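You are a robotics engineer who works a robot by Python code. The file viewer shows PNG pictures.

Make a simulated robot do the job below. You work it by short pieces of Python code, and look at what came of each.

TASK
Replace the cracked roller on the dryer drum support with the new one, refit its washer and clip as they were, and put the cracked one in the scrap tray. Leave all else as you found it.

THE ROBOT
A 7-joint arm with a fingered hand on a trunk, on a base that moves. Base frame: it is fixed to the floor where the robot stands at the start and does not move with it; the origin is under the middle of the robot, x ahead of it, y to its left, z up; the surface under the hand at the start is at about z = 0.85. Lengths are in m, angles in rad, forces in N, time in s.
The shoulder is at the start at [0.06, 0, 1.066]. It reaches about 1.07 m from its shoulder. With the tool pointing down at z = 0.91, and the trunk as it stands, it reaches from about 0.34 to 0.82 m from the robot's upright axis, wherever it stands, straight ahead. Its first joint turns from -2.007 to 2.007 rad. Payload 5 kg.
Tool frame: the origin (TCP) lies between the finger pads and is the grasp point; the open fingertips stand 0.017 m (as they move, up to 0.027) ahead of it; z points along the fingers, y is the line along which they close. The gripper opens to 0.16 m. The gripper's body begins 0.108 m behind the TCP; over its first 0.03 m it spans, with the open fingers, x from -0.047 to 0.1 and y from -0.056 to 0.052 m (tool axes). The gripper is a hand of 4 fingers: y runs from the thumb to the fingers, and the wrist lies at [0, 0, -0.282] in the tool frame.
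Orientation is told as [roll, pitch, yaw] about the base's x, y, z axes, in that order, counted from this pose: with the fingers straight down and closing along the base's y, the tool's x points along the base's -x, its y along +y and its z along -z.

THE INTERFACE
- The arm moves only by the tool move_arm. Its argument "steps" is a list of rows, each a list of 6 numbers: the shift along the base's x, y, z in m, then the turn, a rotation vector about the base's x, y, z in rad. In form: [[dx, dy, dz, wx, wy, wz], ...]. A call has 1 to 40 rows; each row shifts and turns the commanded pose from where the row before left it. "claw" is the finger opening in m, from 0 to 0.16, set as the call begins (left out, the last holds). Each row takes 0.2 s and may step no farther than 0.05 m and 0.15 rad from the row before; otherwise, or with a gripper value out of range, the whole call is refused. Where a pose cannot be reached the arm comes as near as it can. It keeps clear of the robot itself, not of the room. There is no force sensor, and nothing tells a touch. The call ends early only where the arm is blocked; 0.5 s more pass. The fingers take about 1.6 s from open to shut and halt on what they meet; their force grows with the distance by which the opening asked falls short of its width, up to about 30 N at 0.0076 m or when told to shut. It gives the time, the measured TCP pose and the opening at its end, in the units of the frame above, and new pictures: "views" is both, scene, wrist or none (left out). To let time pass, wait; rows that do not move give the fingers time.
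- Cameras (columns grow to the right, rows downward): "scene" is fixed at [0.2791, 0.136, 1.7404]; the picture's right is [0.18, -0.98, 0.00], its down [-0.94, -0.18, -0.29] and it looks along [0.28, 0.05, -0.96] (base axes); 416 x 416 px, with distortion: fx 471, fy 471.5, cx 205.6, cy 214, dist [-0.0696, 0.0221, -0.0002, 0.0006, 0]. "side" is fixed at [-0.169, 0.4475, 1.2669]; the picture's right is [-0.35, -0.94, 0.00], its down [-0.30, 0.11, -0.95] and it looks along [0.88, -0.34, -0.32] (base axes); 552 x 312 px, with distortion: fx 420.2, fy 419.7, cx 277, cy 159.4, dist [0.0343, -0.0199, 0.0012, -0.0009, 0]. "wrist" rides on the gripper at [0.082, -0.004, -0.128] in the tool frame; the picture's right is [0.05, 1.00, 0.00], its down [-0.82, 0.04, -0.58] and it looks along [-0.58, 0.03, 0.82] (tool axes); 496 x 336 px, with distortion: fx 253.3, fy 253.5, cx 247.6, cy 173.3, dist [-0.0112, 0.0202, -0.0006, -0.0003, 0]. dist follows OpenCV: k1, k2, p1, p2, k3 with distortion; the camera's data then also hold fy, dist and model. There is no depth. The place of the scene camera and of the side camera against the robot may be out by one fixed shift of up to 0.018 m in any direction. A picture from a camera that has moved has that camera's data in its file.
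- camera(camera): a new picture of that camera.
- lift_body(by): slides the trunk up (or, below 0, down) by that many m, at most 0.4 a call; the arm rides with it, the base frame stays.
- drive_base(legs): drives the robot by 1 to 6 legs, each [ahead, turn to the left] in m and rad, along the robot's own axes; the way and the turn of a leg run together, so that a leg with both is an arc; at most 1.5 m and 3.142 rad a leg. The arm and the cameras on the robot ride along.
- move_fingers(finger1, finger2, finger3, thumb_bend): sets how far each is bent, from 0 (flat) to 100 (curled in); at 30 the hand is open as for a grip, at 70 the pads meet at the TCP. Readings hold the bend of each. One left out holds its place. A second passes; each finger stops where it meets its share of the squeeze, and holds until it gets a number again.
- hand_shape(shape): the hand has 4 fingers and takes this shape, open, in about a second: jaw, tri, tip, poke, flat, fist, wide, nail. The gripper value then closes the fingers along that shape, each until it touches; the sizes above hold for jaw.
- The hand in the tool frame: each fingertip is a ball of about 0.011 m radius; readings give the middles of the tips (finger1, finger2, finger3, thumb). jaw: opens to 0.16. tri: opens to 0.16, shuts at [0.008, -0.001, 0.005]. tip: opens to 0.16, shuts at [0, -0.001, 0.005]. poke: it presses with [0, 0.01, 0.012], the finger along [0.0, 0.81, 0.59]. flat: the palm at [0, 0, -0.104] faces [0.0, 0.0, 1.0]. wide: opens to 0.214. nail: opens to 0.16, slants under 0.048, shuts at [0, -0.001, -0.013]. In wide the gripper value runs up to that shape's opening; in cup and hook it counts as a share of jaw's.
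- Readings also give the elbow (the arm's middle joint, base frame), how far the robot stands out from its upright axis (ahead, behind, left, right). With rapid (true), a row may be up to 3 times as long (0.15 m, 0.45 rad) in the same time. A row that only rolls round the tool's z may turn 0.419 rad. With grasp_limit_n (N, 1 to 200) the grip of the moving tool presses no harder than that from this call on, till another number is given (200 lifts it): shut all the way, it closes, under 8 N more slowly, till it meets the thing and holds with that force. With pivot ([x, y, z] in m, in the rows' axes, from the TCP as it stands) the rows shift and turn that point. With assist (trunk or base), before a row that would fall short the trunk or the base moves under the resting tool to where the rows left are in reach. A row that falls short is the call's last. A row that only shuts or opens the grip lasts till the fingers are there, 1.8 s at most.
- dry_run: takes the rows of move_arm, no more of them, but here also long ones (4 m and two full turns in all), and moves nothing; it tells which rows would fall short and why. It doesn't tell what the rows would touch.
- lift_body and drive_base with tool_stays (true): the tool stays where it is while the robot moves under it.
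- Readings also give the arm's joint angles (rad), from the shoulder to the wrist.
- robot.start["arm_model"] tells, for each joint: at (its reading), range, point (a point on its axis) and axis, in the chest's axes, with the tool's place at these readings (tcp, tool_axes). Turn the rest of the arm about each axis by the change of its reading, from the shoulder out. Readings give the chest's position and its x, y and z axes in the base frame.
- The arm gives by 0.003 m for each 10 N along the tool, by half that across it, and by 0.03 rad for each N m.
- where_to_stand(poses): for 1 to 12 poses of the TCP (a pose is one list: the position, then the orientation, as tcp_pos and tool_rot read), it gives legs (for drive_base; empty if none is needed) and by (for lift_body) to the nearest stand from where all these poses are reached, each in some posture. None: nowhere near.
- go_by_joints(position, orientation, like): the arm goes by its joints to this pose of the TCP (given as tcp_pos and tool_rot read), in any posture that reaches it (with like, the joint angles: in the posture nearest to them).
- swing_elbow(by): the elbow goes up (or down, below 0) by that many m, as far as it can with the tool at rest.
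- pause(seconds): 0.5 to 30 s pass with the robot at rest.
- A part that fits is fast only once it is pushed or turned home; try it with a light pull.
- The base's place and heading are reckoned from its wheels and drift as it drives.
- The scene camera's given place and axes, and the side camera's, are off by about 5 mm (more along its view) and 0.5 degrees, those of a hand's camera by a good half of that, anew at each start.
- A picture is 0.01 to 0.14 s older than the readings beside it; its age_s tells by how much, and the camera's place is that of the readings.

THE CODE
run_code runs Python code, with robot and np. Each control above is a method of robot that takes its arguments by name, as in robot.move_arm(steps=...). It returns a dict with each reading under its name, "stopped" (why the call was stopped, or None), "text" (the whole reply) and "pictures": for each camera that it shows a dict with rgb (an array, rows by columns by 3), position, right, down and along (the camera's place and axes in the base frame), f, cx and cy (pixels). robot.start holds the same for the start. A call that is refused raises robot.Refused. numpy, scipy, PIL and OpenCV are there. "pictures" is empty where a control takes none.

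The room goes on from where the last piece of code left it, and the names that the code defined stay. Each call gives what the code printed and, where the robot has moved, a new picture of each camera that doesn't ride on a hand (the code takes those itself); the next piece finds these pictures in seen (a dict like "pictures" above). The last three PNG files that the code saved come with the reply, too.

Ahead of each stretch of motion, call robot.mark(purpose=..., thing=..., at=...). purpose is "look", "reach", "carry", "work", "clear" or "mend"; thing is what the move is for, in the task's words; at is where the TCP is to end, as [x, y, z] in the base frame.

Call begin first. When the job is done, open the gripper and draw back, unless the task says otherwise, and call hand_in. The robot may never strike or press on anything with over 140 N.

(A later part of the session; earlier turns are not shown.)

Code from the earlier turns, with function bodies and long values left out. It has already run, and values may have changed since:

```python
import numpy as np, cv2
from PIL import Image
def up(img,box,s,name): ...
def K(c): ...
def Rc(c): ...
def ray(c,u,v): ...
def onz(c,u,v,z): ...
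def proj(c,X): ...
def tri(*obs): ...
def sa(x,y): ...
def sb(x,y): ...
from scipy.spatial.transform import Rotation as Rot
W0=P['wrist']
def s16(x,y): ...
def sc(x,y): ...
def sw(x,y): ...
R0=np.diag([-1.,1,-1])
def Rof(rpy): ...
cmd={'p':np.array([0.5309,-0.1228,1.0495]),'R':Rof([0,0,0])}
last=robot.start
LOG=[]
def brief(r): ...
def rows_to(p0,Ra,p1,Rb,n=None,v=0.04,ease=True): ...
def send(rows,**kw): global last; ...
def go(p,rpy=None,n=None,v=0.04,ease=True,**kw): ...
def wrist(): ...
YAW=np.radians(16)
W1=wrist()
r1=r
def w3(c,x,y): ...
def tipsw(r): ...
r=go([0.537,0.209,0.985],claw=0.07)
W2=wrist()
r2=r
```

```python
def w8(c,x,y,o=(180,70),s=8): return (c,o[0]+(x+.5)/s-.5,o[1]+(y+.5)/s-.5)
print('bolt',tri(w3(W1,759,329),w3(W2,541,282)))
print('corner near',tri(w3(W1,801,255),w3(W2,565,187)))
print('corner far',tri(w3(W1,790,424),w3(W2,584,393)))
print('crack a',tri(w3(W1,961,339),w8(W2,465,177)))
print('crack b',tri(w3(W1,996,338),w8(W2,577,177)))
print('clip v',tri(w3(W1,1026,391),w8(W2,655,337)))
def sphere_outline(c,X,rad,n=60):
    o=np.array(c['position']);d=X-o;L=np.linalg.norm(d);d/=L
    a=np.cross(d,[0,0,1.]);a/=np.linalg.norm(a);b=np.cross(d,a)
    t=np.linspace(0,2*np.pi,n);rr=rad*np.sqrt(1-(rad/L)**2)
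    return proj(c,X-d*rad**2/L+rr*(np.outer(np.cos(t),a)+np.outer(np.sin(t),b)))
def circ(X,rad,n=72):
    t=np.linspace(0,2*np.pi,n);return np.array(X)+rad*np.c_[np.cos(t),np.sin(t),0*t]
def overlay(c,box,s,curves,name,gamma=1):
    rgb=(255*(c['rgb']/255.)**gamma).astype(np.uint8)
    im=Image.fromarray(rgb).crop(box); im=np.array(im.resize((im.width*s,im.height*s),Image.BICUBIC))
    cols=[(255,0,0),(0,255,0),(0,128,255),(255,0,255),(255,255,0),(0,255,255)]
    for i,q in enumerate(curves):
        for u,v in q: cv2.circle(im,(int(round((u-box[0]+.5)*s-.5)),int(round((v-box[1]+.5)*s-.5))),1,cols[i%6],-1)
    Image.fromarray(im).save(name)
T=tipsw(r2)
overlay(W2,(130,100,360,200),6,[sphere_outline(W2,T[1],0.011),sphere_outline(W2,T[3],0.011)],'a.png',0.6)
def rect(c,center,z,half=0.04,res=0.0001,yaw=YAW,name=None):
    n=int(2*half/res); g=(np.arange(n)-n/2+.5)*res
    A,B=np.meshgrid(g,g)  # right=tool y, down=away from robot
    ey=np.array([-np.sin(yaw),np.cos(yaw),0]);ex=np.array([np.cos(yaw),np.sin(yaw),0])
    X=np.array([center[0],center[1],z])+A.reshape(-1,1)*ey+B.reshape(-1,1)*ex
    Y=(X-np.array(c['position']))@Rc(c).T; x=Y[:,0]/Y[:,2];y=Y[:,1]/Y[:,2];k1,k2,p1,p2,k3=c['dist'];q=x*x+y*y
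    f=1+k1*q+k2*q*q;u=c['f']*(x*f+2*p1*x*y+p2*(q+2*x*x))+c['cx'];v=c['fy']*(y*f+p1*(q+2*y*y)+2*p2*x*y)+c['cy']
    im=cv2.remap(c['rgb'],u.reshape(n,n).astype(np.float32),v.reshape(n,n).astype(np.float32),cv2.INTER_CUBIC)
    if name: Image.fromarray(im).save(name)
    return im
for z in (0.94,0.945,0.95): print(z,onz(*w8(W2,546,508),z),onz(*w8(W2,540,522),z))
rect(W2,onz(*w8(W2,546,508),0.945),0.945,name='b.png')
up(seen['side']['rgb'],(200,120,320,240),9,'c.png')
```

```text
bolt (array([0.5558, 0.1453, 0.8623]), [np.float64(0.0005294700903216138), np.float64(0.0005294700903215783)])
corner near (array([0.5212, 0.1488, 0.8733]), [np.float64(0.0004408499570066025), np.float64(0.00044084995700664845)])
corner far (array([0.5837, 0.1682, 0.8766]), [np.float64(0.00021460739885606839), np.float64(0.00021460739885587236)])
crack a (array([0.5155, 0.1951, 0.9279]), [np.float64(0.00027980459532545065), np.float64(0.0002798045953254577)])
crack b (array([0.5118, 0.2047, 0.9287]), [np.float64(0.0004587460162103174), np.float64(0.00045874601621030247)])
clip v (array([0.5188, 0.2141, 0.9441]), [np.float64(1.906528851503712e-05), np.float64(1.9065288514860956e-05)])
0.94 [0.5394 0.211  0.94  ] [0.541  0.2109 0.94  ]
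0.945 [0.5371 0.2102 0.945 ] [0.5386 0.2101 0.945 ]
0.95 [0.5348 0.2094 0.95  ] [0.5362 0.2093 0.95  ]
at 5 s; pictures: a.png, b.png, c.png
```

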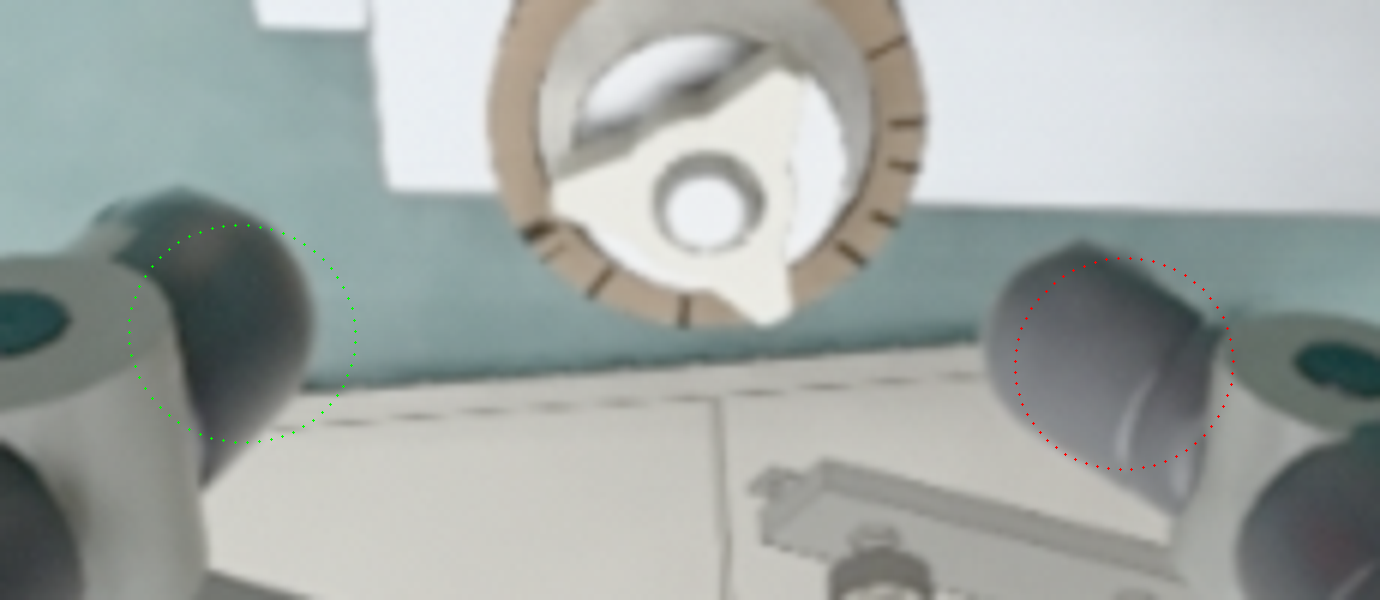

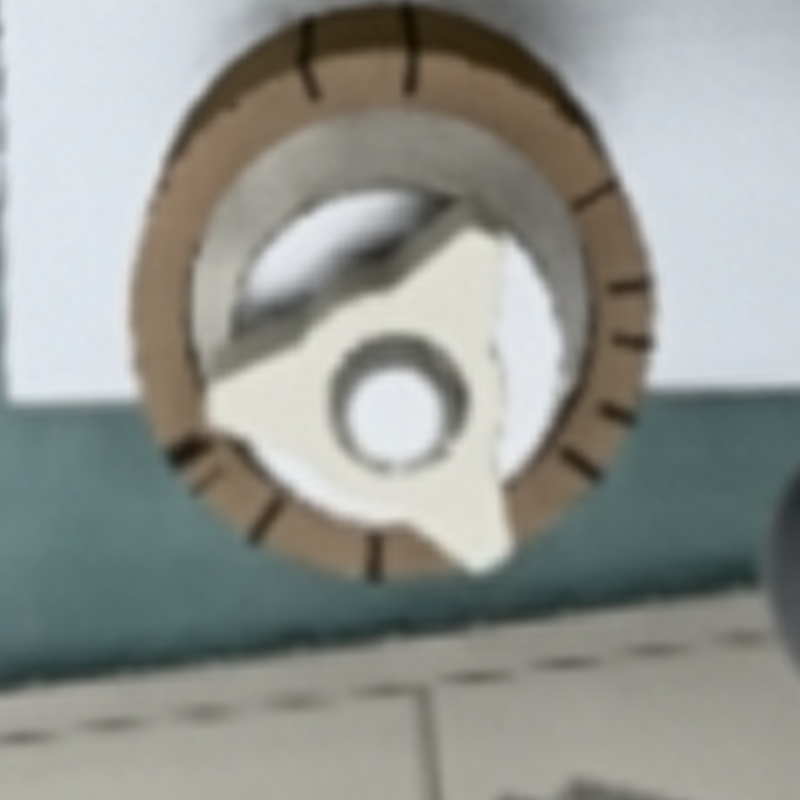

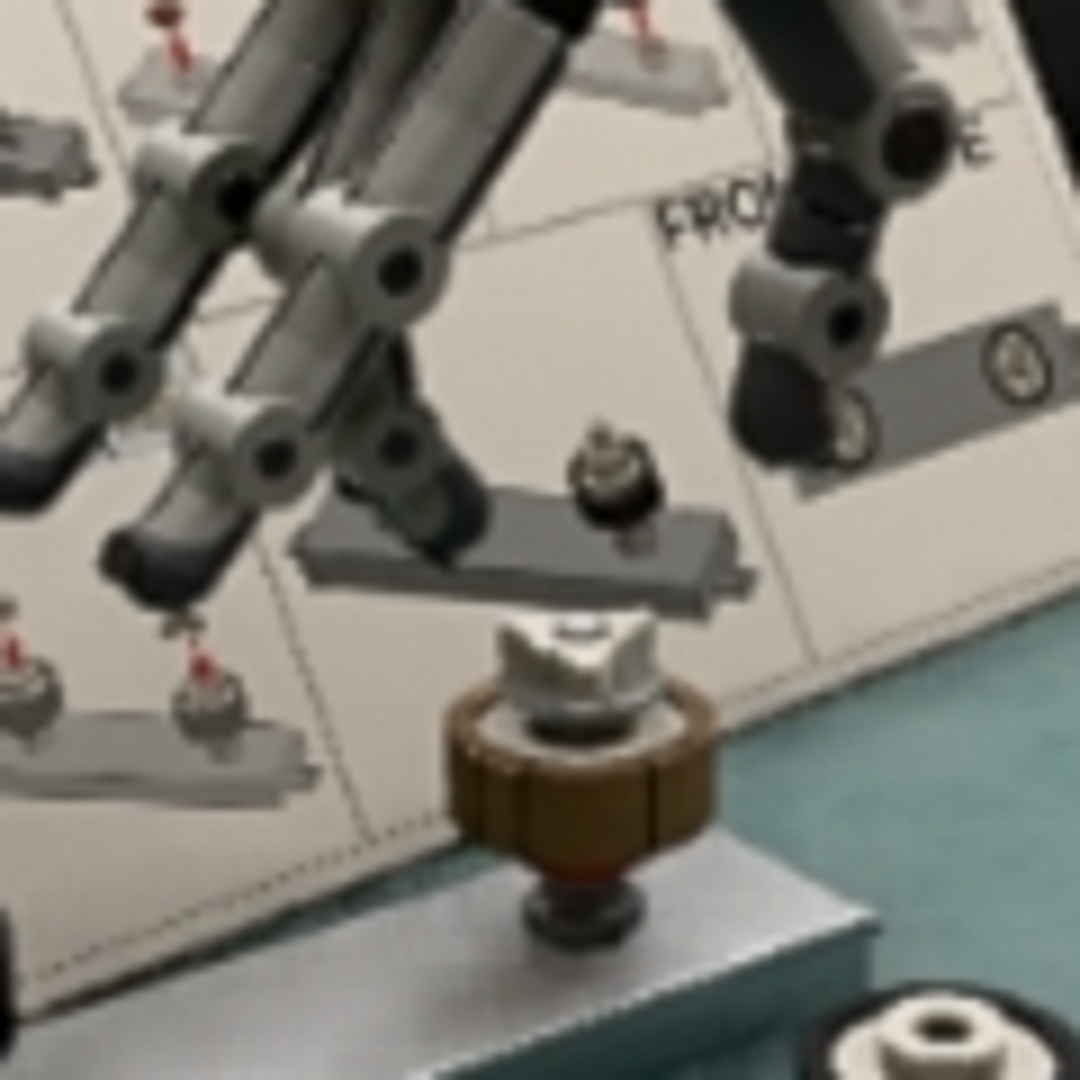

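```python
from scipy.ndimage import map_coordinates, gaussian_filter
from scipy.optimize import least_squares
def samp(img,pts):
    g=img.astype(float)
    return np.stack([map_coordinates(g[...,k],[pts[...,1],pts[...,0]],order=3,mode='nearest') for k in range(3)],-1)
def edge_along(img,p,n,span=3.0,sign=0):
    t=np.linspace(-span,span,int(span*20)+1); q=p[None]+t[:,None]*n[None]
    tt=np.array([-n[1],n[0]]); v=sum(samp(img,q+k*tt) for k in(-.5,0,.5))/3
    d=np.gradient(v,axis=0); m=np.linalg.norm(d,axis=1) if sign==0 else sign*d.mean(1)
    i=np.argmax(m); 
    if i in (0,len(t)-1): return None
    w=np.clip(m-0.5*m[i],0,None); lo=i;hi=i
    while lo>0 and w[lo-1]>0: lo-=1
    while hi<len(t)-1 and w[hi+1]>0: hi+=1
    return p+n*(t[lo:hi+1]@w[lo:hi+1]/w[lo:hi+1].sum())
def ball_edges(c,X,a0,a1,shift=(-6,-3)):
    q=sphere_outline(c,X,0.011,90)+shift; ce=proj(c,X)[0]+shift; out=[]
    for p in q:
        n=(p-ce)/np.linalg.norm(p-ce); a=np.degrees(np.arctan2(n[1],n[0]))
        if (a-a0)%360<=(a1-a0)%360:
            e=edge_along(c['rgb'],p,n,4,1)
            if e is not None: out.append(e)
    return np.array(out)
r0=robot.start
specs=[(W0,r0,3,-50,10),(W0,r0,0,160,230),(W0,r0,1,160,230),(W0,r0,2,160,230),(W1,r1,3,-55,25),(W1,r1,1,140,225),(W2,r2,3,-55,25),(W2,r2,1,140,225)]
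E=[(c,r,i,ball_edges(c,tipsw(r)[i],a,b)) for c,r,i,a,b in specs]
for nm,c in zip('abc',(W0,W1,W2)):
    overlay(c,(60,80,440,220),4,[e for cc,r,i,e in E if cc is c],nm+'.png',0.6)
def adj(c,r,x):
    R=Rof(r['tool_rot']); d=dict(c); Q=Rot.from_rotvec(R@x[3:6]).as_matrix()
    d['position']=np.array(c['position'])+R@x[:3]
    for k in('right','down','along'): d[k]=Q@np.array(c[k])
    return d
def res(x):
    out=[]
    for c,r,i,e in E:
        d=adj(c,r,x); X=tipsw(r)[i]
        for u,v in e:
            o,dd=ray(d,u,v); out.append((np.linalg.norm(np.cross(X-o,dd))-x[6])/0.0015)
    return np.r_[out,x[:3]/0.003,x[3:6]/0.005,(x[6]-0.011)/0.0005]
f=least_squares(res,np.r_[np.zeros(6),0.011],loss='soft_l1',x_scale=0.001); print(f.x, np.std(f.fun[:-7])*1.5)
k=0
for c,r,i,e in E: print(i,len(e),(f.fun[k:k+len(e)]*1.5).round(1)); k+=len(e)
```

```text
[-0.0012  0.0033 -0.0002  0.0015 -0.0011 -0.0004  0.0106] 0.5553210087364979
3 12 [-0.8 -0.3  0.3  0.9  2.4  1.3  0.4  1.6  1.6  0.6  0.6  0.8]
0 19 [-0.7 -0.7 -0.7 -0.7 -0.6 -0.6 -0.5 -0.5 -0.4 -0.3 -0.3 -0.2 -0.1 -0.1
 -0.   0.   0.1  0.2  0.2]
1 19 [0.4 0.4 0.4 0.3 0.3 0.3 0.3 0.3 0.4 0.4 0.4 0.4 0.4 0.3 0.3 0.3 0.2 0.2
 0.1]
2 16 [ 0.5  0.3  0.3  0.2  0.2  0.1  0.1  0.1  0.1 -0.  -0.1 -0.2 -0.2 -0.2
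 -0.3 -0.4]
3 20 [ 0.1  0.  -0.1 -0.1 -0.1 -0.1 -0.1 -0.1 -0.1 -0.2 -0.1 -0.1  0.   0.1
  0.2  0.3  0.3  0.3  0.4  0.4]
1 22 [-0.3  0.8  0.9 -1.1 -0.9 -0.9 -0.8 -0.7 -0.8 -0.7 -0.6 -0.5 -0.5 -0.5
 -0.4 -0.3 -0.3 -0.3 -1.2 -1.1 -1.1 -0.3]
3 20 [ 0.3  0.1 -0.  -0.2 -0.3 -0.4 -0.4 -0.5 -0.6 -0.7 -0.7 -0.7 -0.7 -0.7
 -0.7 -0.8 -0.8 -0.7 -0.7 -0.6]
1 22 [0.4 0.5 0.4 0.5 0.6 0.5 0.3 0.  0.  0.2 0.3 0.5 0.6 0.6 0.6 0.7 0.8 0.1
 0.2 0.3 0.4 0.4]
at 5 s; pictures: a.png, b.png, c.png
```

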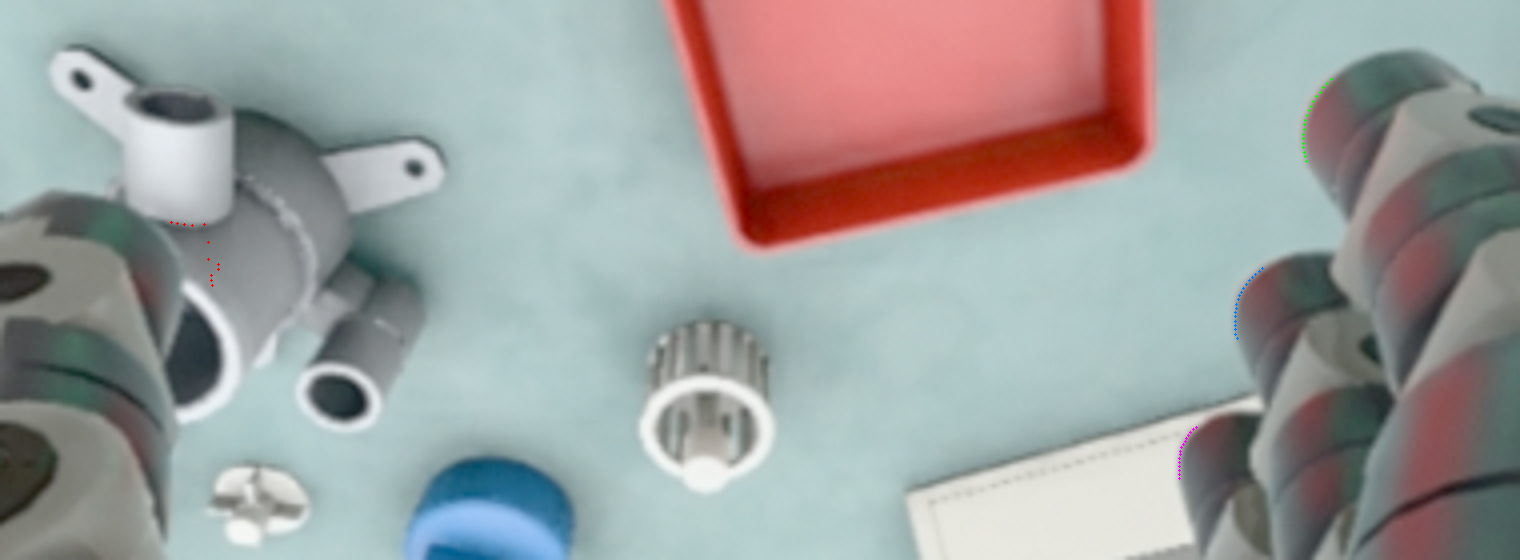

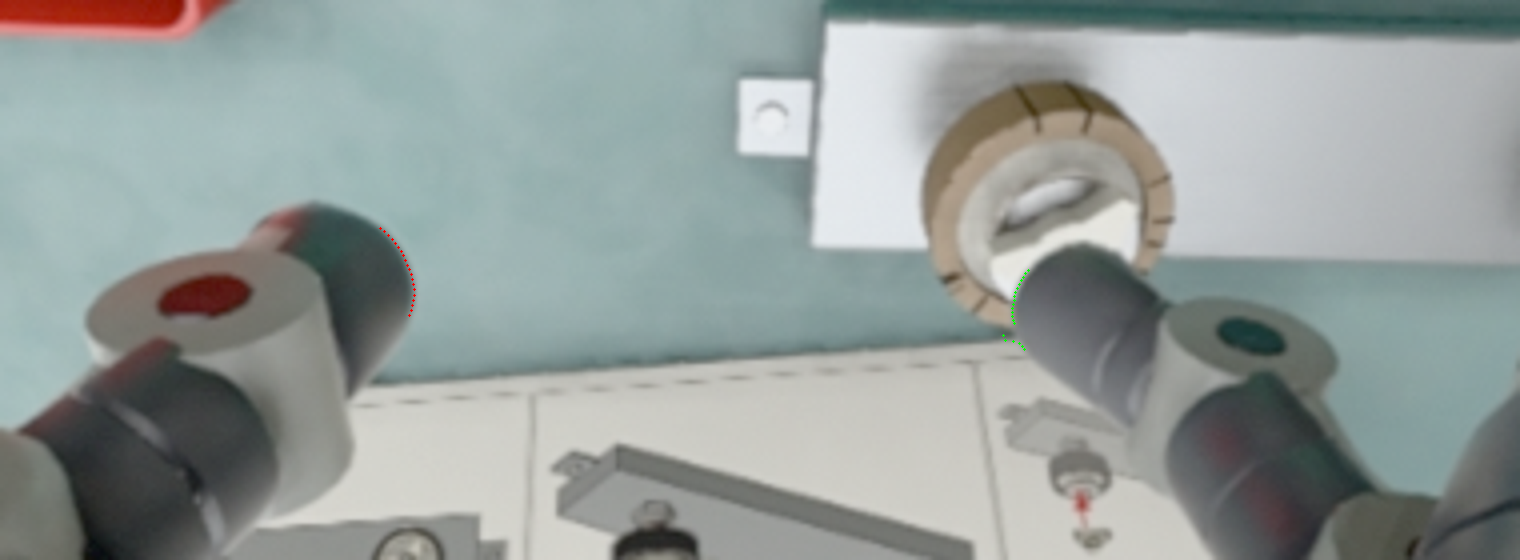

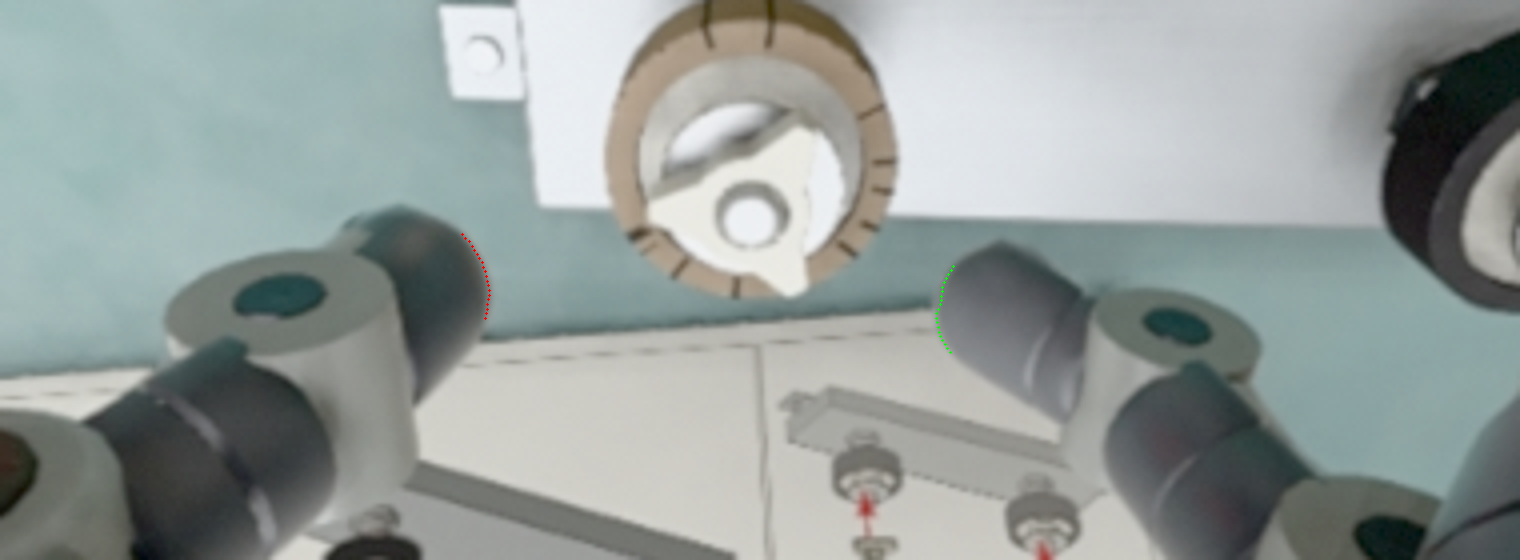

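```python
def ball_edges2(c,X,a0,a1,shift,sign,span=3):
    q=sphere_outline(c,X,0.011,90)+shift; ce=proj(c,X)[0]+shift; out=[]
    for p in q:
        n=(p-ce)/np.linalg.norm(p-ce); a=np.degrees(np.arctan2(n[1],n[0]))
        if (a-a0)%360<=(a1-a0)%360:
            e=edge_along(c['rgb'],p,n,span,sign)
            if e is not None: out.append(e)
    return np.array(out)
e0=ball_edges2(W0,tipsw(r0)[3],-50,20,(-12,-3),1)
overlay(W0,(40,110,140,190),12,[e0,sphere_outline(W0,tipsw(r0)[3],0.011),sphere_outline(adj(W0,r0,f.x),tipsw(r0)[3],0.0106)],'a.png',0.6)
overlay(W2,(120,115,220,195),12,[E[6][3],sphere_outline(W2,tipsw(r2)[3],0.011),sphere_outline(adj(W2,r2,f.x),tipsw(r2)[3],0.0106)],'b.png',0.6)
overlay(W2,(270,115,370,195),12,[E[7][3],sphere_outline(W2,tipsw(r2)[1],0.011),sphere_outline(adj(W2,r2,f.x),tipsw(r2)[1],0.0106)],'c.png',0.6)
```

```text
at 5 s; pictures: a.png, b.png, c.png
```

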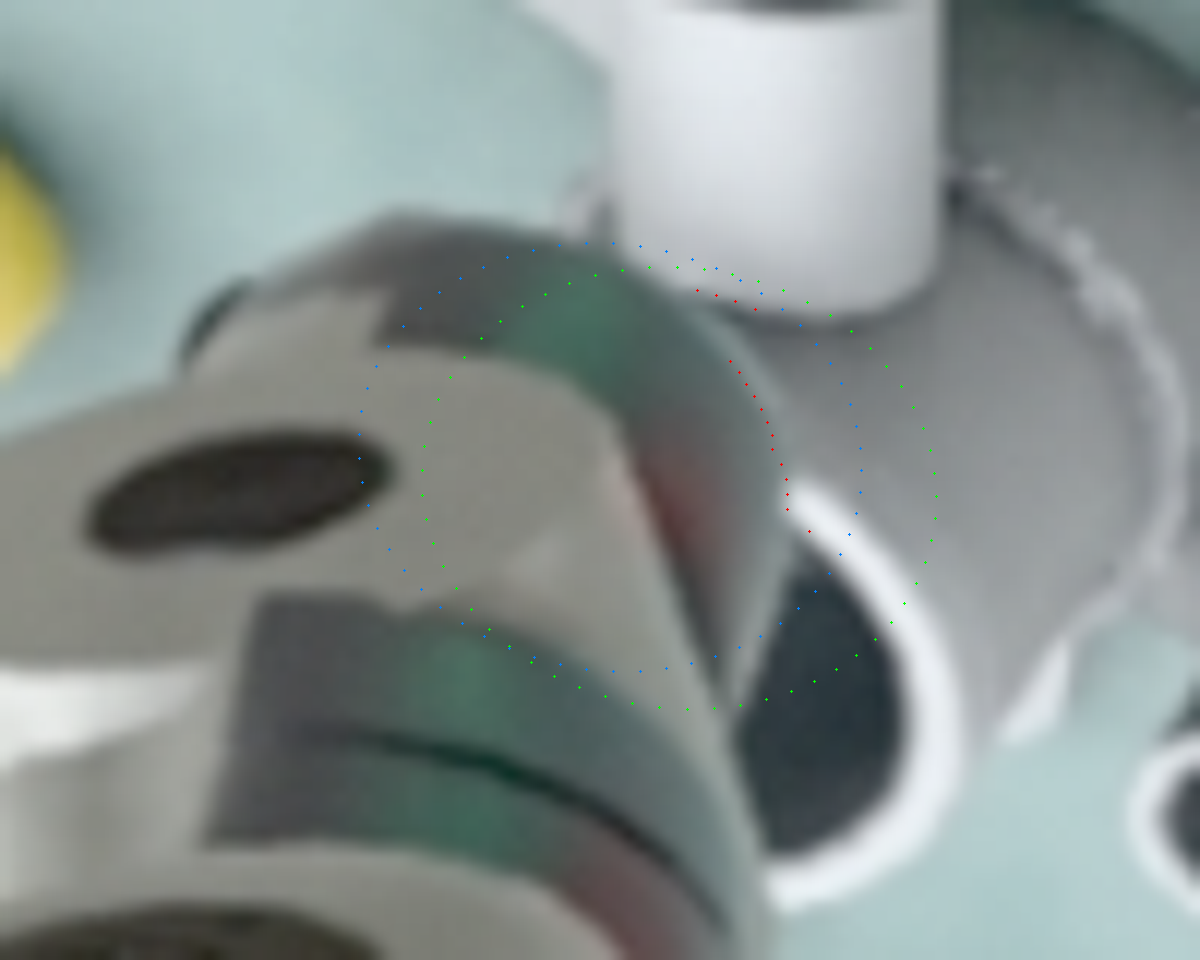

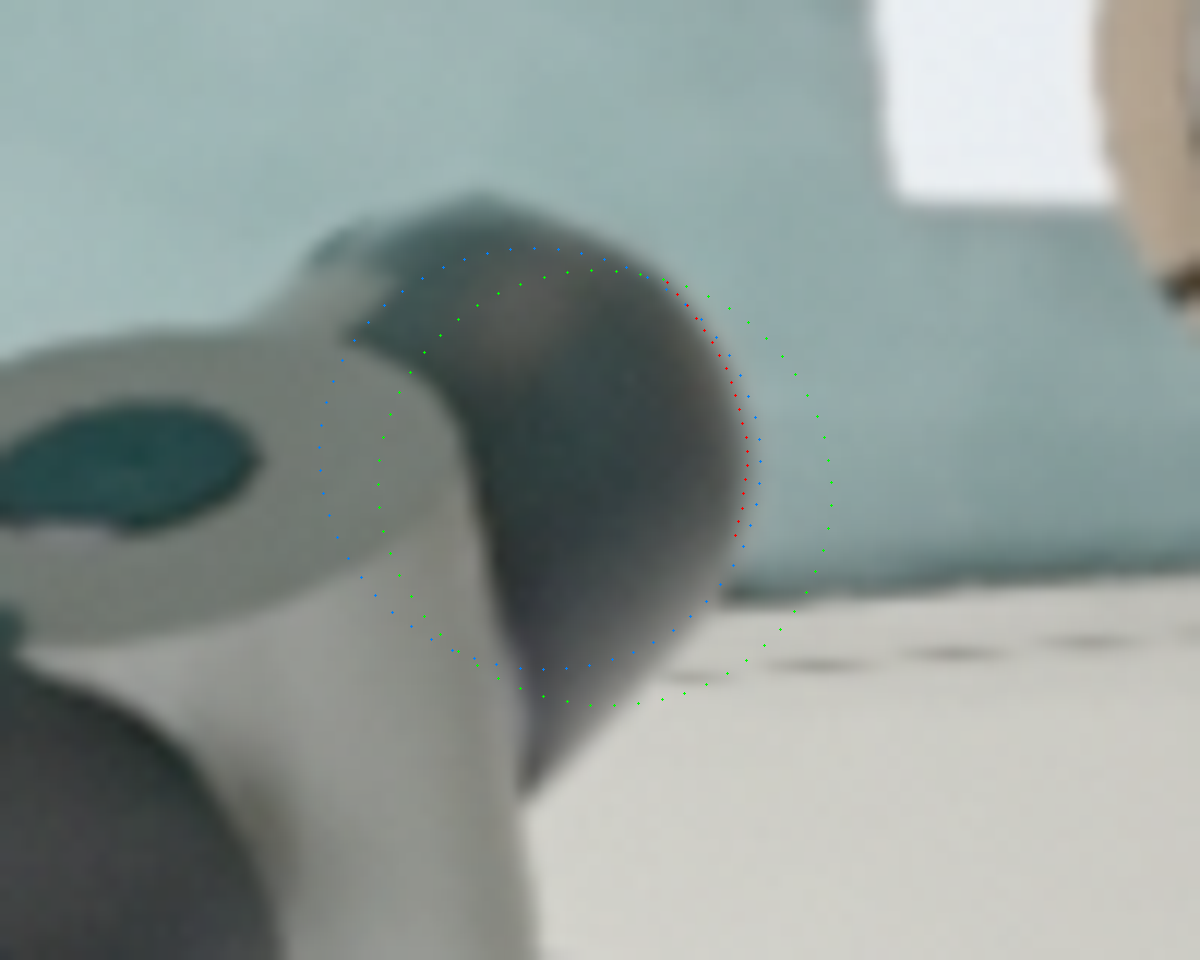

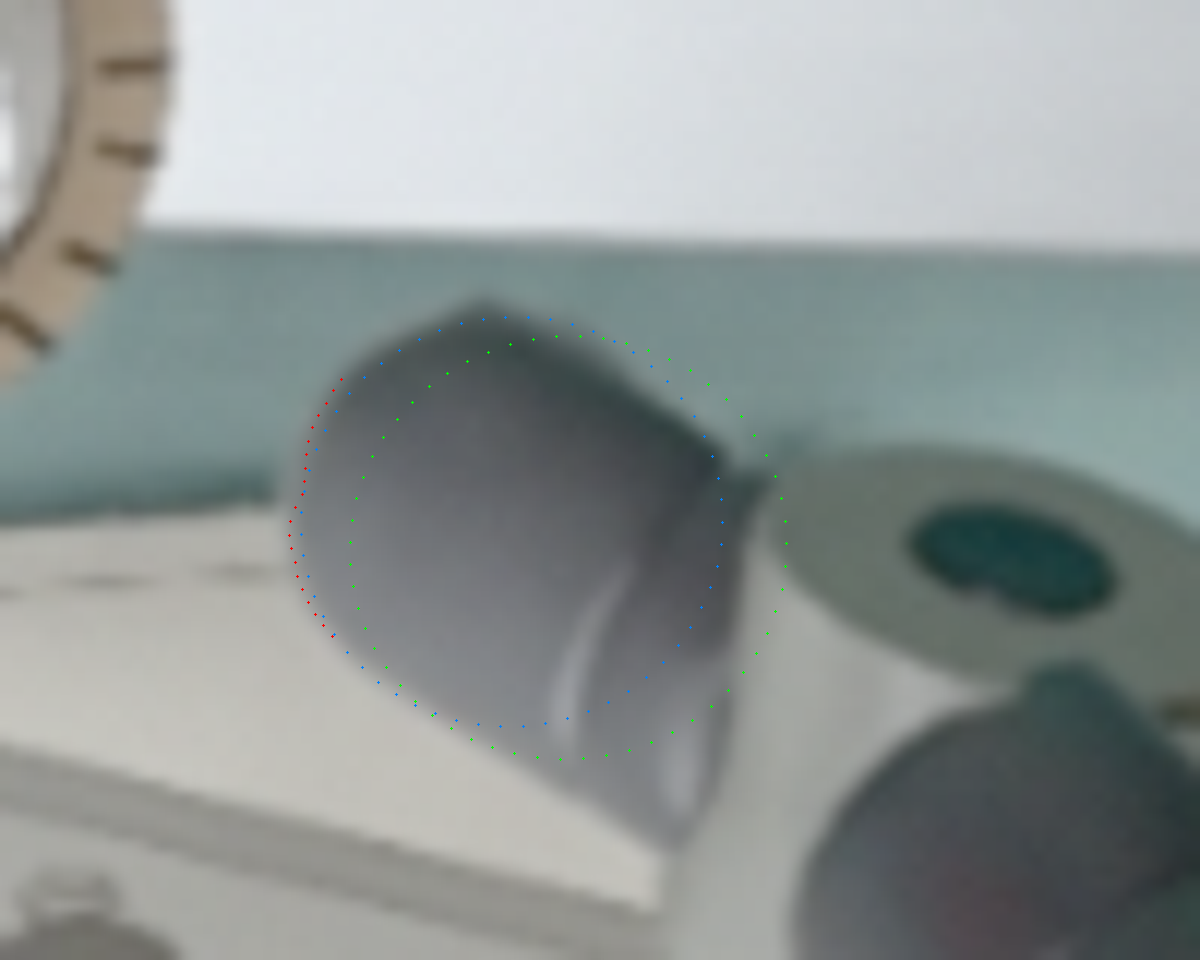

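```python
CX=np.array([-0.0012,0.0036,0,0,0,0])
def cal(c,r): return adj(c,r,CX)
A1,A2=cal(W1,r1),cal(W2,r2)
def circ_edges(c,X,rad,arcs,sign=0,span=2.0,step=5,yaw=YAW):
    # angle 0 = picture right (tool y), 90 = picture down (away from the robot)
    ey=np.array([-np.sin(yaw),np.cos(yaw),0]);ex=np.array([np.cos(yaw),np.sin(yaw),0]);out=[]
    for a0,a1 in arcs:
        for a in np.radians(np.arange(a0,a1+.1,step)):
            d=np.cos(a)*ey+np.sin(a)*ex; t=-np.sin(a)*ey+np.cos(a)*ex
            p,p2,p3=proj(c,[X+rad*d,X+rad*d+1e-4*t,X+(rad+1e-3)*d]); tt=(p2-p)/np.linalg.norm(p2-p); n=np.array([tt[1],-tt[0]]); n*=np.sign(n@(p3-p))
            if not(4<p[0]<c['rgb'].shape[1]-5 and 4<p[1]<c['rgb'].shape[0]-5): continue
            e=edge_along(c['rgb'],p,n,span,sign)
            if e is not None: out.append(e)
    return np.array(out)
def planepts(c,e,z):
    p=cv2.undistortPoints(np.array(e,float).reshape(-1,1,2),K(c),np.array(c['dist'],float))[:,0]
    d=np.c_[p,np.ones(len(p))]@Rc(c); o=np.array(c['position'])
    return o+d*((z-o[2])/d[:,2])[:,None]
def fitcirc(c,X,rad,arcs,sign=0,span=2.0,it=3,fixr=False,step=5,yaw=YAW):
    X=np.array(X,float)
    for k in range(it):
        e=circ_edges(c,X,rad,arcs,sign,span,step,yaw); q=planepts(c,e,X[2])[:,:2]
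        g=least_squares(lambda x:(np.linalg.norm(q-x[:2],axis=1)-(rad if fixr else x[2]))*1000,[X[0],X[1],rad],loss='soft_l1',f_scale=0.15,x_scale=0.001)
        X[:2]=g.x[:2]; rad=rad if fixr else g.x[2]
    return X,rad,e,np.median(abs(g.fun))
ch=onz(*w8(A2,546,508),0.9455)
ci=onz(*w8(A2,543,415),0.928)
F={}
F['in2']=fitcirc(A2,ci,0.022,[(-200,20)],-1)
F['in1']=fitcirc(A1,ci,0.022,[(-220,0)],-1,span=3)
F['out2']=fitcirc(A2,ci,0.029,[(-120,-60),(20,50),(95,160)],0)
F['wash']=fitcirc(A2,[*ci[:2],0.938],0.0165,[(-150,-90),(-30,30),(95,135)],-1,span=3)
F['hole']=fitcirc(A2,ch,0.007,[(-200,20)],1,span=1.5,step=10)
F['shaft']=fitcirc(A2,onz(*w8(A2,540,522),0.9455),0.005,[(0,350)],-1,span=1.5,step=10)
for k,v in F.items(): print(k,v[0],round(v[1],5),round(v[3],3))
overlay(A2,(200,70,300,165),11,[F[k][2] for k in('in2','out2','wash','hole','shaft')],'a.png')
for z in (0.924,0.926,0.928,0.930,0.932):
    a=fitcirc(A1,[*F['in1'][0][:2],z],0.022,[(-220,0)],-1,span=3);b=fitcirc(A2,[*F['in2'][0][:2],z],0.022,[(-200,20)],-1,span=3)
    print(z,a[0],b[0],a[1],b[1])
```

```text
in2 [0.5355 0.2129 0.928 ] 0.0218 0.116
in1 [0.5356 0.2116 0.928 ] 0.02171 0.193
out2 [0.5364 0.2131 0.928 ] 0.02904 0.098
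wash [0.5365 0.2134 0.938 ] 0.01744 0.073
hole [0.5374 0.2138 0.9455] 0.00697 0.05
shaft [0.5386 0.2139 0.9455] 0.00466 0.048
0.924 [0.537  0.2135 0.924 ] [0.5371 0.2133 0.924 ] 0.022101847368191836 0.022208438213268955
0.926 [0.5363 0.2126 0.926 ] [0.5363 0.2131 0.926 ] 0.02190482165206076 0.02197514412710386
0.928 [0.5356 0.2116 0.928 ] [0.5354 0.2128 0.928 ] 0.021707719629529738 0.021741860266493915
0.93 [0.5348 0.2107 0.93  ] [0.5346 0.2125 0.93  ] 0.021510594815283227 0.0215085646709693
0.932 [0.5341 0.2097 0.932 ] [0.5338 0.2122 0.932 ] 0.021313493816409426 0.021275266791353352
at 5 s; pictures: a.png
```

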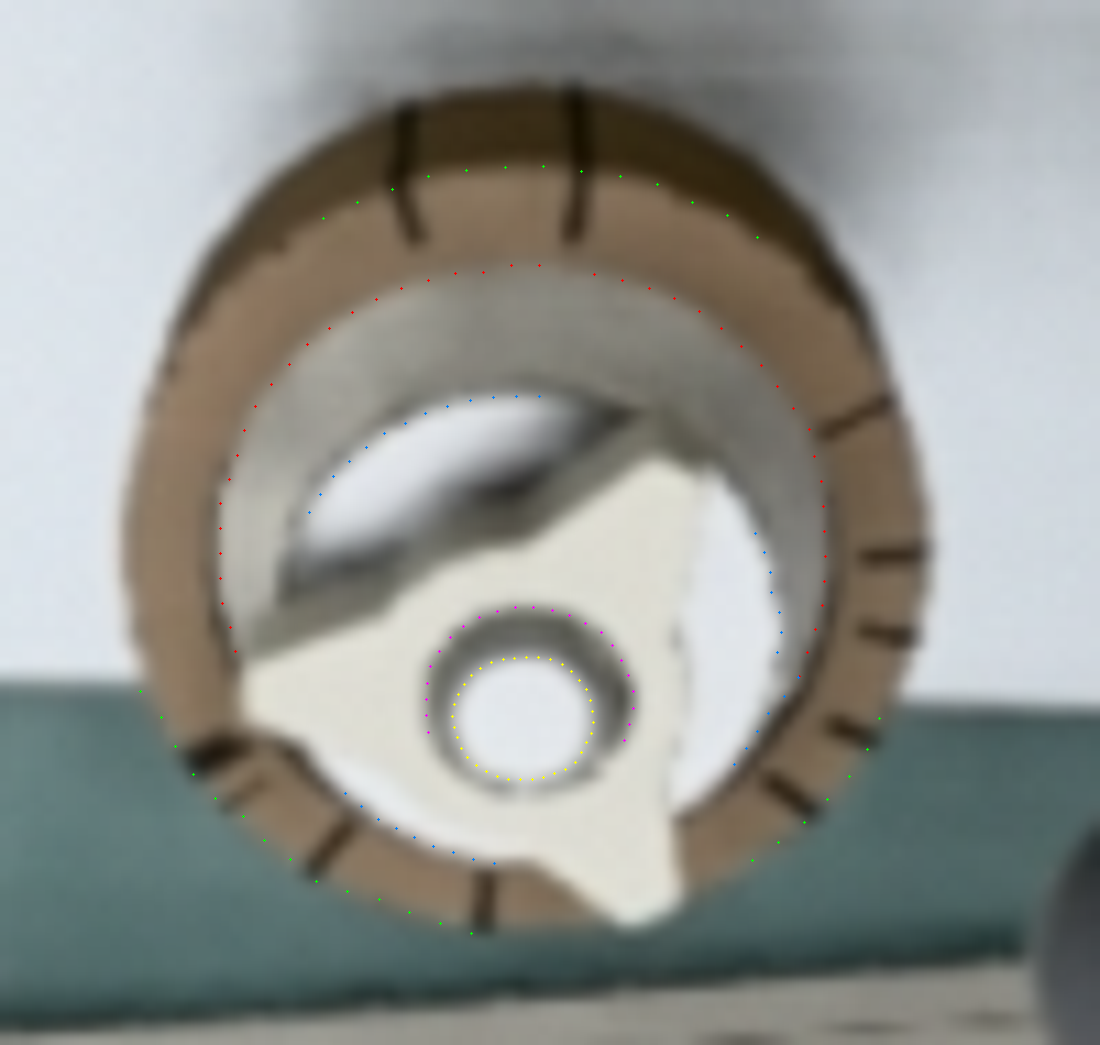

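```python
ey=np.array([-np.sin(YAW),np.cos(YAW),0]);ex=np.array([np.cos(YAW),np.sin(YAW),0]);ez=np.array([0,0,1.])
SH=np.array([0.5367,0.2133,0])
pc=SH-0.0031*ey+0.955*ez
robot.mark(purpose='reach',thing='clip of the cracked roller',at=[float(x) for x in pc])
r=go(pc,n=5,claw=0.048)
W3=wrist(); r3=r; A3=cal(W3,r3)
T=tipsw(r3)
overlay(A3,(160,90,330,230),7,[circ([*SH[:2],0.9472],0.0069),circ([*SH[:2],0.938],0.0173),circ([*SH[:2],0.9278],0.029),sphere_outline(A3,T[1],0.011),sphere_outline(A3,T[3],0.013)],'a.png')
D3=robot.camera(camera='side')['pictures']['side']
up(D3['rgb'],(220,150,310,240),12,'b.png')
```

```text
t 6.2 tcp [0.538, 0.2087, 0.9543] rot [0.003, 0.002, 0.276] w 0.0476 stop None cmd [0.5376 0.2103 0.955 ]
  tips [[0.0299, 0.1256, -0.0152], [0.0002, 0.0343, 0.0062], [-0.0305, 0.1249, -0.0154], [0.0001, -0.0355, 0.0043]] bend [1.0, 58.0, 2.0, 58.0]
Traceback (most recent call last):
  File "code11", line 9, in <module>
    overlay(A3,(160,90,330,230),7,[circ([*SH[:2],0.9472],0.0069),circ([*SH[:2],0.938],0.0173),circ([*SH[:2],0.9278],0.029),sphere_outline(A3,T[1],0.011),sphere_outline(A3,T[3],0.013)],'a.png')
    ~~~~~~~^^^^^^^^^^^^^^^^^^^^^^^^^^^^^^^^^^^^^^^^^^^^^^^^^^^^^^^^^^^^^^^^^^^^^^^^^^^^^^^^^^^^^^^^^^^^^^^^^^^^^^^^^^^^^^^^^^^^^^^^^^^^^^^^^^^^^^^^^^^^^^^^^^^^^^^^^^^^^^^^^^^^^^^^^^^^^^^^^^^^^
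  File "code7", line 21, in overlay
    for u,v in q: cv2.circle(im,(int(round((u-box[0]+.5)*s-.5)),int(round((v-box[1]+.5)*s-.5))),1,cols[i%6],-1)
        ^^^
ValueError: too many values to unpack (expected 2)
at 6 s; pictures: scene, side
```

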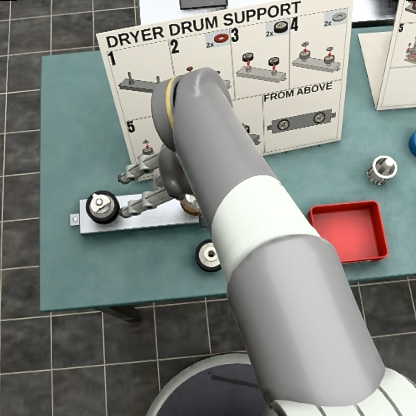

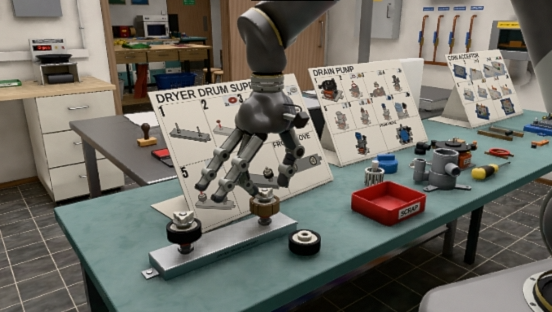

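```python
def pc_(c,z,rad,xy=None): return proj(c,circ([*(SH[:2] if xy is None else xy[:2]),z],rad))
overlay(A3,(160,90,330,230),7,[pc_(A3,0.9472,0.0069),pc_(A3,0.938,0.0173),pc_(A3,0.9278,0.029),sphere_outline(A3,T[1],0.011),sphere_outline(A3,T[3],0.013)],'a.png')
D3=robot.camera(camera='side')['pictures']['side']
up(D3['rgb'],(220,150,310,240),12,'b.png')
```

```text
at 6 s; pictures: a.png, b.png
```

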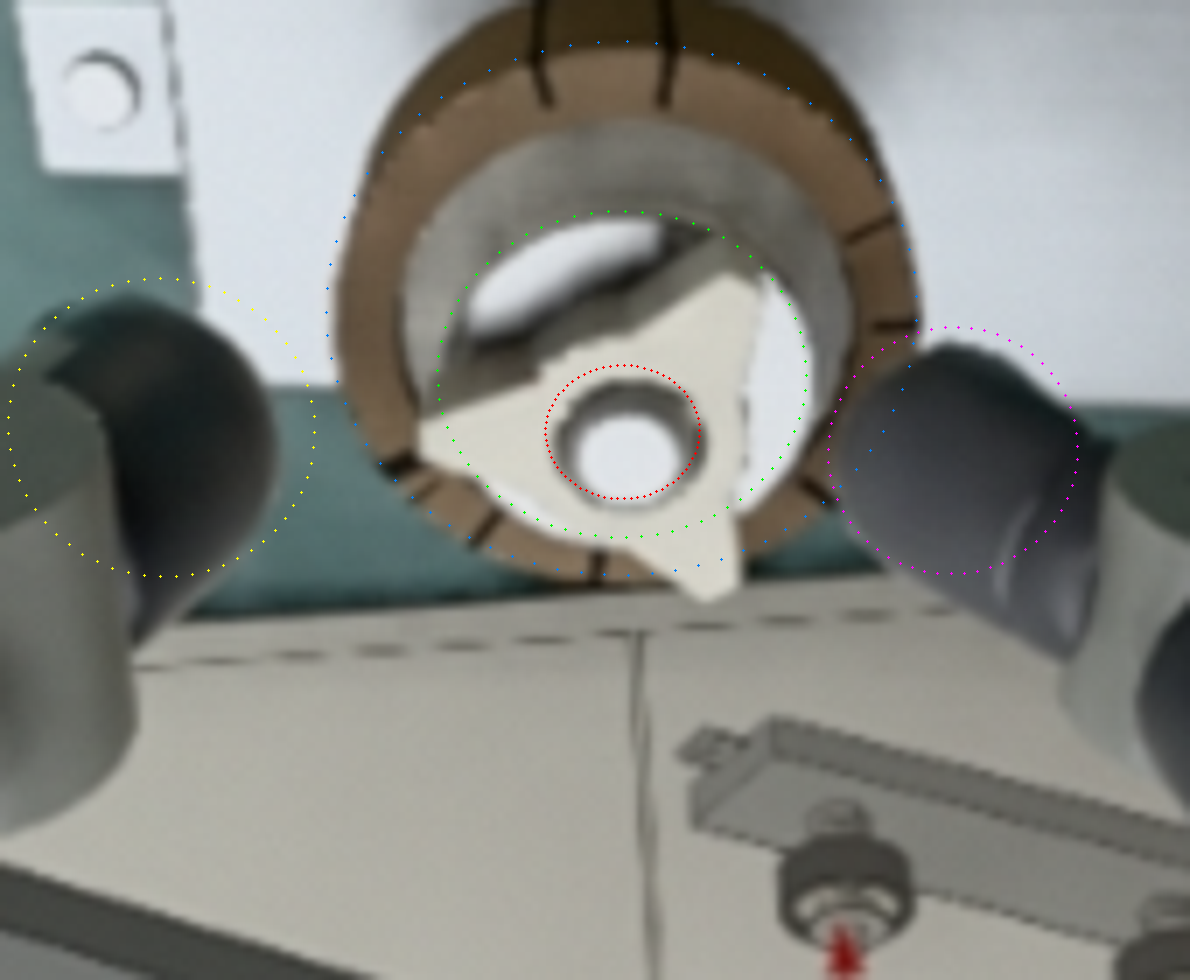

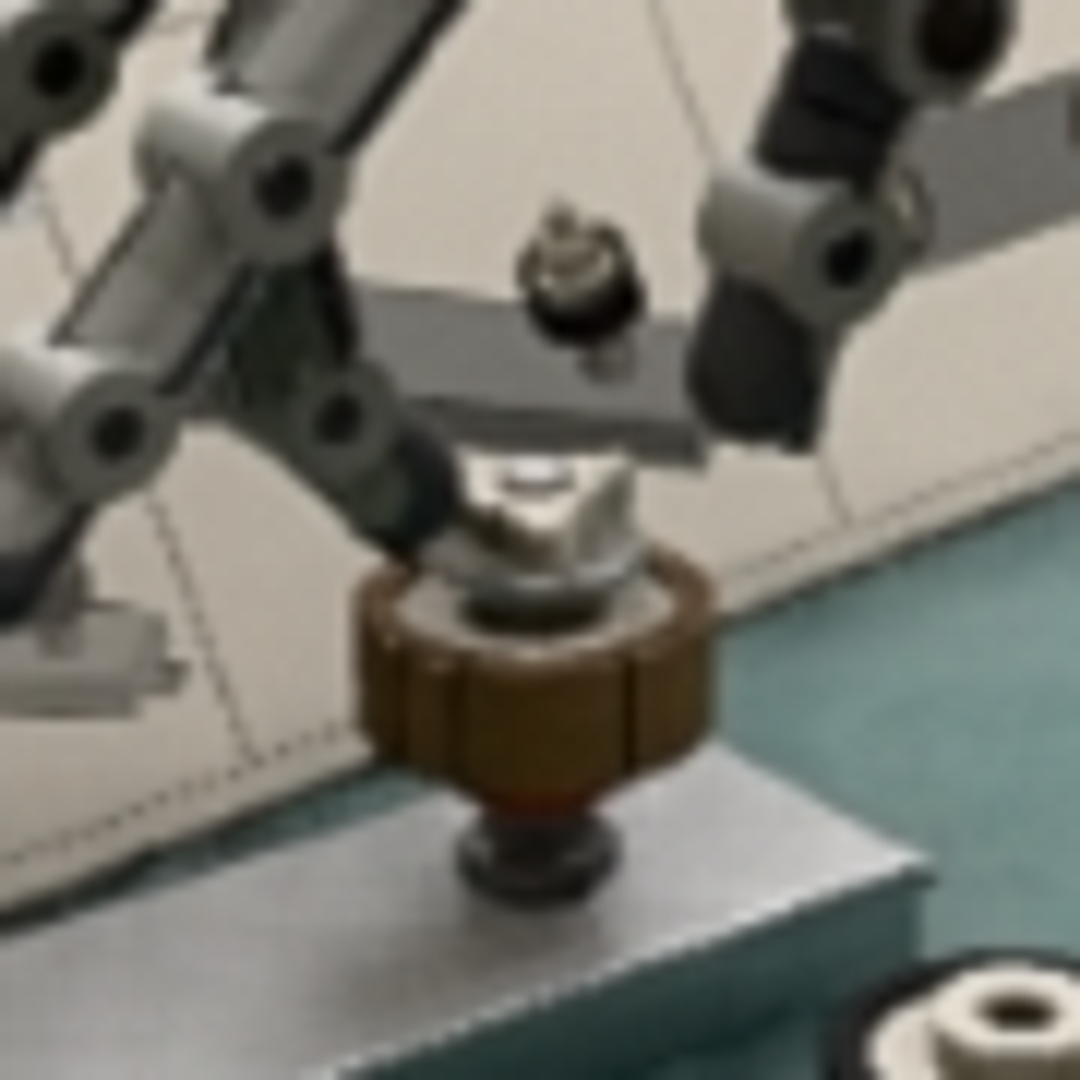

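```python
def shiftcam(c,X,uv):
    o,d=ray(c,*uv); X=np.array(X); foot=o+d*((X-o)@d); e=dict(c); e['position']=o+(X-foot); return e
base=dict(D3); base['position']=D3['position']+np.array([-0.012,0.009,-0.001])
DS=shiftcam(base,[*SH[:2],0.9485],(220+(538+.5)/12-.5,150+(478+.5)/12-.5)); print(DS['position']-D3['position'])
overlay(DS,(200,140,320,240),10,[pc_(DS,0.9472,0.0069),pc_(DS,0.938,0.0173),pc_(DS,0.9278,0.029)]+[sphere_outline(DS,T[i],0.011,30) for i in range(4)],'a.png',0.6)
for i in range(4): print(T[i])
```

```text
[-0.0102  0.0111  0.0014]
[0.475  0.3214 0.9699]
[0.5284 0.2417 0.9482]
[0.5334 0.3371 0.97  ]
[0.5476 0.1745 0.9499]
at 6 s; pictures: a.png
```

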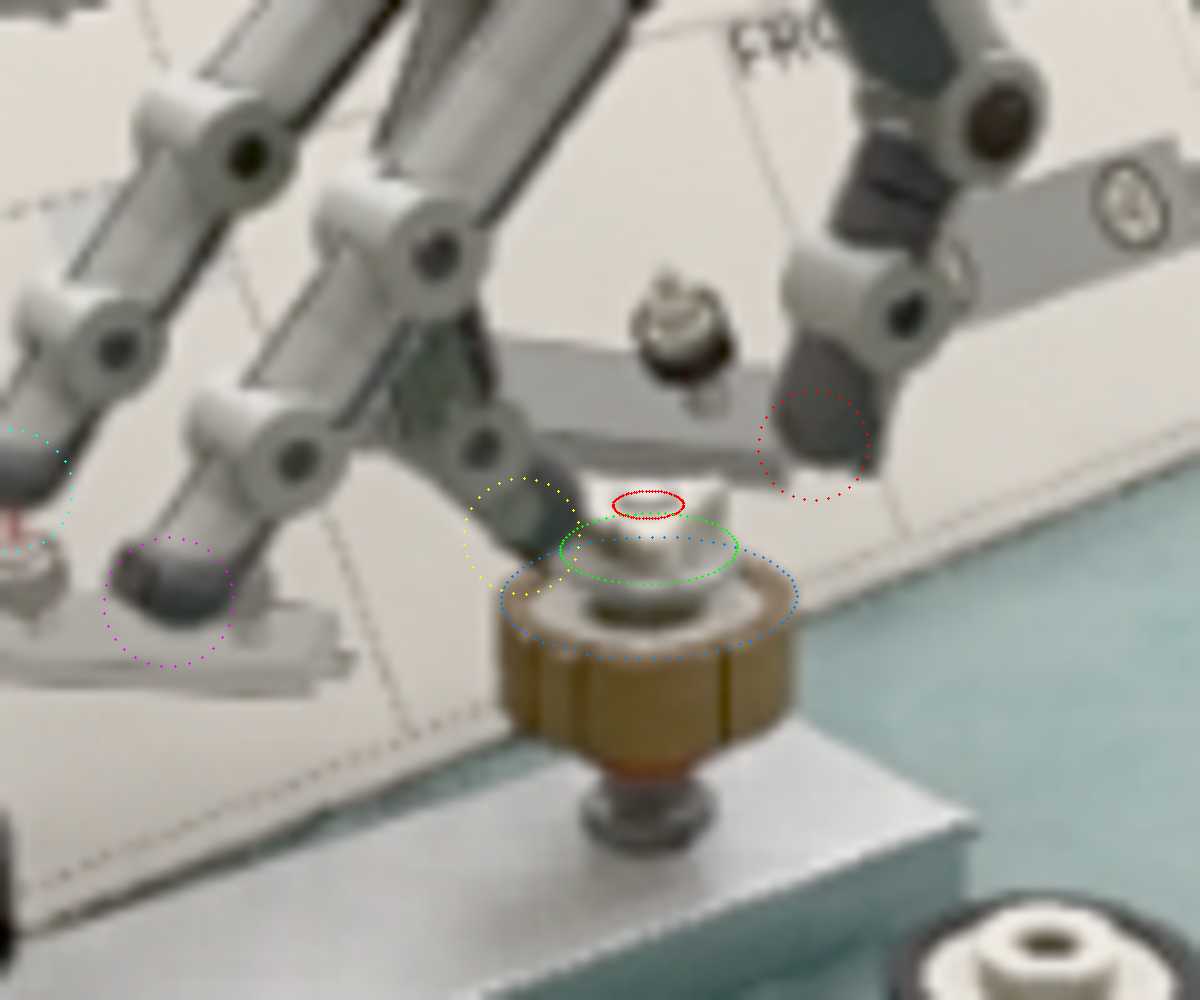

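```python
CX=np.r_[np.array([-0.0008,0.0036,0])+0.0065*np.array([-0.525,0.025,0.85]),0,0,0]
A1,A2,A3=cal(W1,r1),cal(W2,r2),cal(W3,r3)
for z in (0.916,0.918,0.920,0.922):
    o=[]
    for A,uv,arc in ((A1,w3(A1,967,408)[1:],[(-220,0)]),(A2,w8(A2,543,415)[1:],[(-200,20)]),(A3,(160+630/7-.5,90+335/7-.5),[(-200,10)])):
        a=fitcirc(A,onz(A,*uv,z),0.022,arc,-1,span=3); o+=[a[0][:2],round(a[1],5)]
    print(z,o)
def totool(X,r): return Rof(r['tool_rot']).T@(np.array(X)-np.array(r['tcp_pos']))
for z in (0.940,0.941,0.942):
    a=fitcirc(A3,onz(A3,160+632/7-.5,90+443/7-.5,z),0.007,[(-200,20)],1,span=1.5,step=10)
    b=fitcirc(A2,onz(*w8(A2,546,508),z),0.007,[(-200,20)],1,span=1.5,step=10)
    print(z,a[0],a[1],b[0],b[1],totool(a[0],r3))
```

```text
0.916 [array([0.5408, 0.2157]), np.float64(0.02235), array([0.5409, 0.2147]), np.float64(0.0225), array([0.5425, 0.2158]), np.float64(0.02283)]
0.918 [array([0.5401, 0.2147]), np.float64(0.02215), array([0.5401, 0.2144]), np.float64(0.02226), array([0.5415, 0.2155]), np.float64(0.02255)]
0.92 [array([0.5393, 0.2138]), np.float64(0.02195), array([0.5393, 0.2141]), np.float64(0.02203), array([0.5405, 0.2152]), np.float64(0.02227)]
0.922 [array([0.5386, 0.2128]), np.float64(0.02175), array([0.5385, 0.2138]), np.float64(0.0218), array([0.5396, 0.2148]), np.float64(0.022)]
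0.94 [0.5416 0.2157 0.94  ] 0.007023222132885649 [0.5402 0.2148 0.94  ] 0.006973599996300151 [-0.0054  0.0058  0.0143]
0.941 [0.541  0.2155 0.941 ] 0.006972796456945936 [0.5398 0.2147 0.941 ] 0.006932310650816496 [-0.0048  0.0057  0.0133]
0.942 [0.5404 0.2153 0.942 ] 0.006922369534294449 [0.5393 0.2145 0.942 ] 0.006891022056360674 [-0.0042  0.0057  0.0123]
at 6 s; pictures: none, as the robot has not moved
```

```python
pc=cmd['p']+0.0042*ex+0.0016*ey-0.0058*ez
robot.mark(purpose='reach',thing='clip of the cracked roller',at=[float(x) for x in pc])
r=go(pc,n=2,ease=False)
r=send([[0]*6],claw=0.0,grasp_limit_n=22)
W4=wrist(); r4=r; A4=cal(W4,r4); T=tipsw(r4)
SH=np.array([0.5404,0.2149,0])
overlay(A4,(160,90,330,230),7,[pc_(A4,0.941,0.0069),pc_(A4,0.9318,0.0173),pc_(A4,0.9215,0.029),sphere_outline(A4,T[1],0.011),sphere_outline(A4,T[3],0.012)],'a.png')
D4=robot.camera(camera='side')['pictures']['side']
up(D4['rgb'],(220,150,310,240),12,'b.png')
```

```text
t 7.0 tcp [0.5406, 0.2127, 0.949] rot [0.003, 0.004, 0.276] w 0.0476 stop None cmd [0.5412 0.213  0.9492]
  tips [[0.0299, 0.1256, -0.0152], [0.0002, 0.0343, 0.0062], [-0.0305, 0.1249, -0.0154], [0.0001, -0.0355, 0.0043]] bend [1.0, 58.0, 2.0, 58.0]
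t 8.9 tcp [0.5412, 0.2158, 0.9537] rot [0.006, -0.002, 0.278] w 0.0214 stop None cmd [0.5412 0.213  0.9492]
  tips [[0.0305, 0.1126, -0.0049], [-0.0008, 0.0151, 0.0037], [-0.0301, 0.1136, -0.0056], [0.0007, -0.0175, 0.0]] bend [12.0, 69.0, 12.0, 65.0]
at 9 s; pictures: scene, side, a.png, b.png
```

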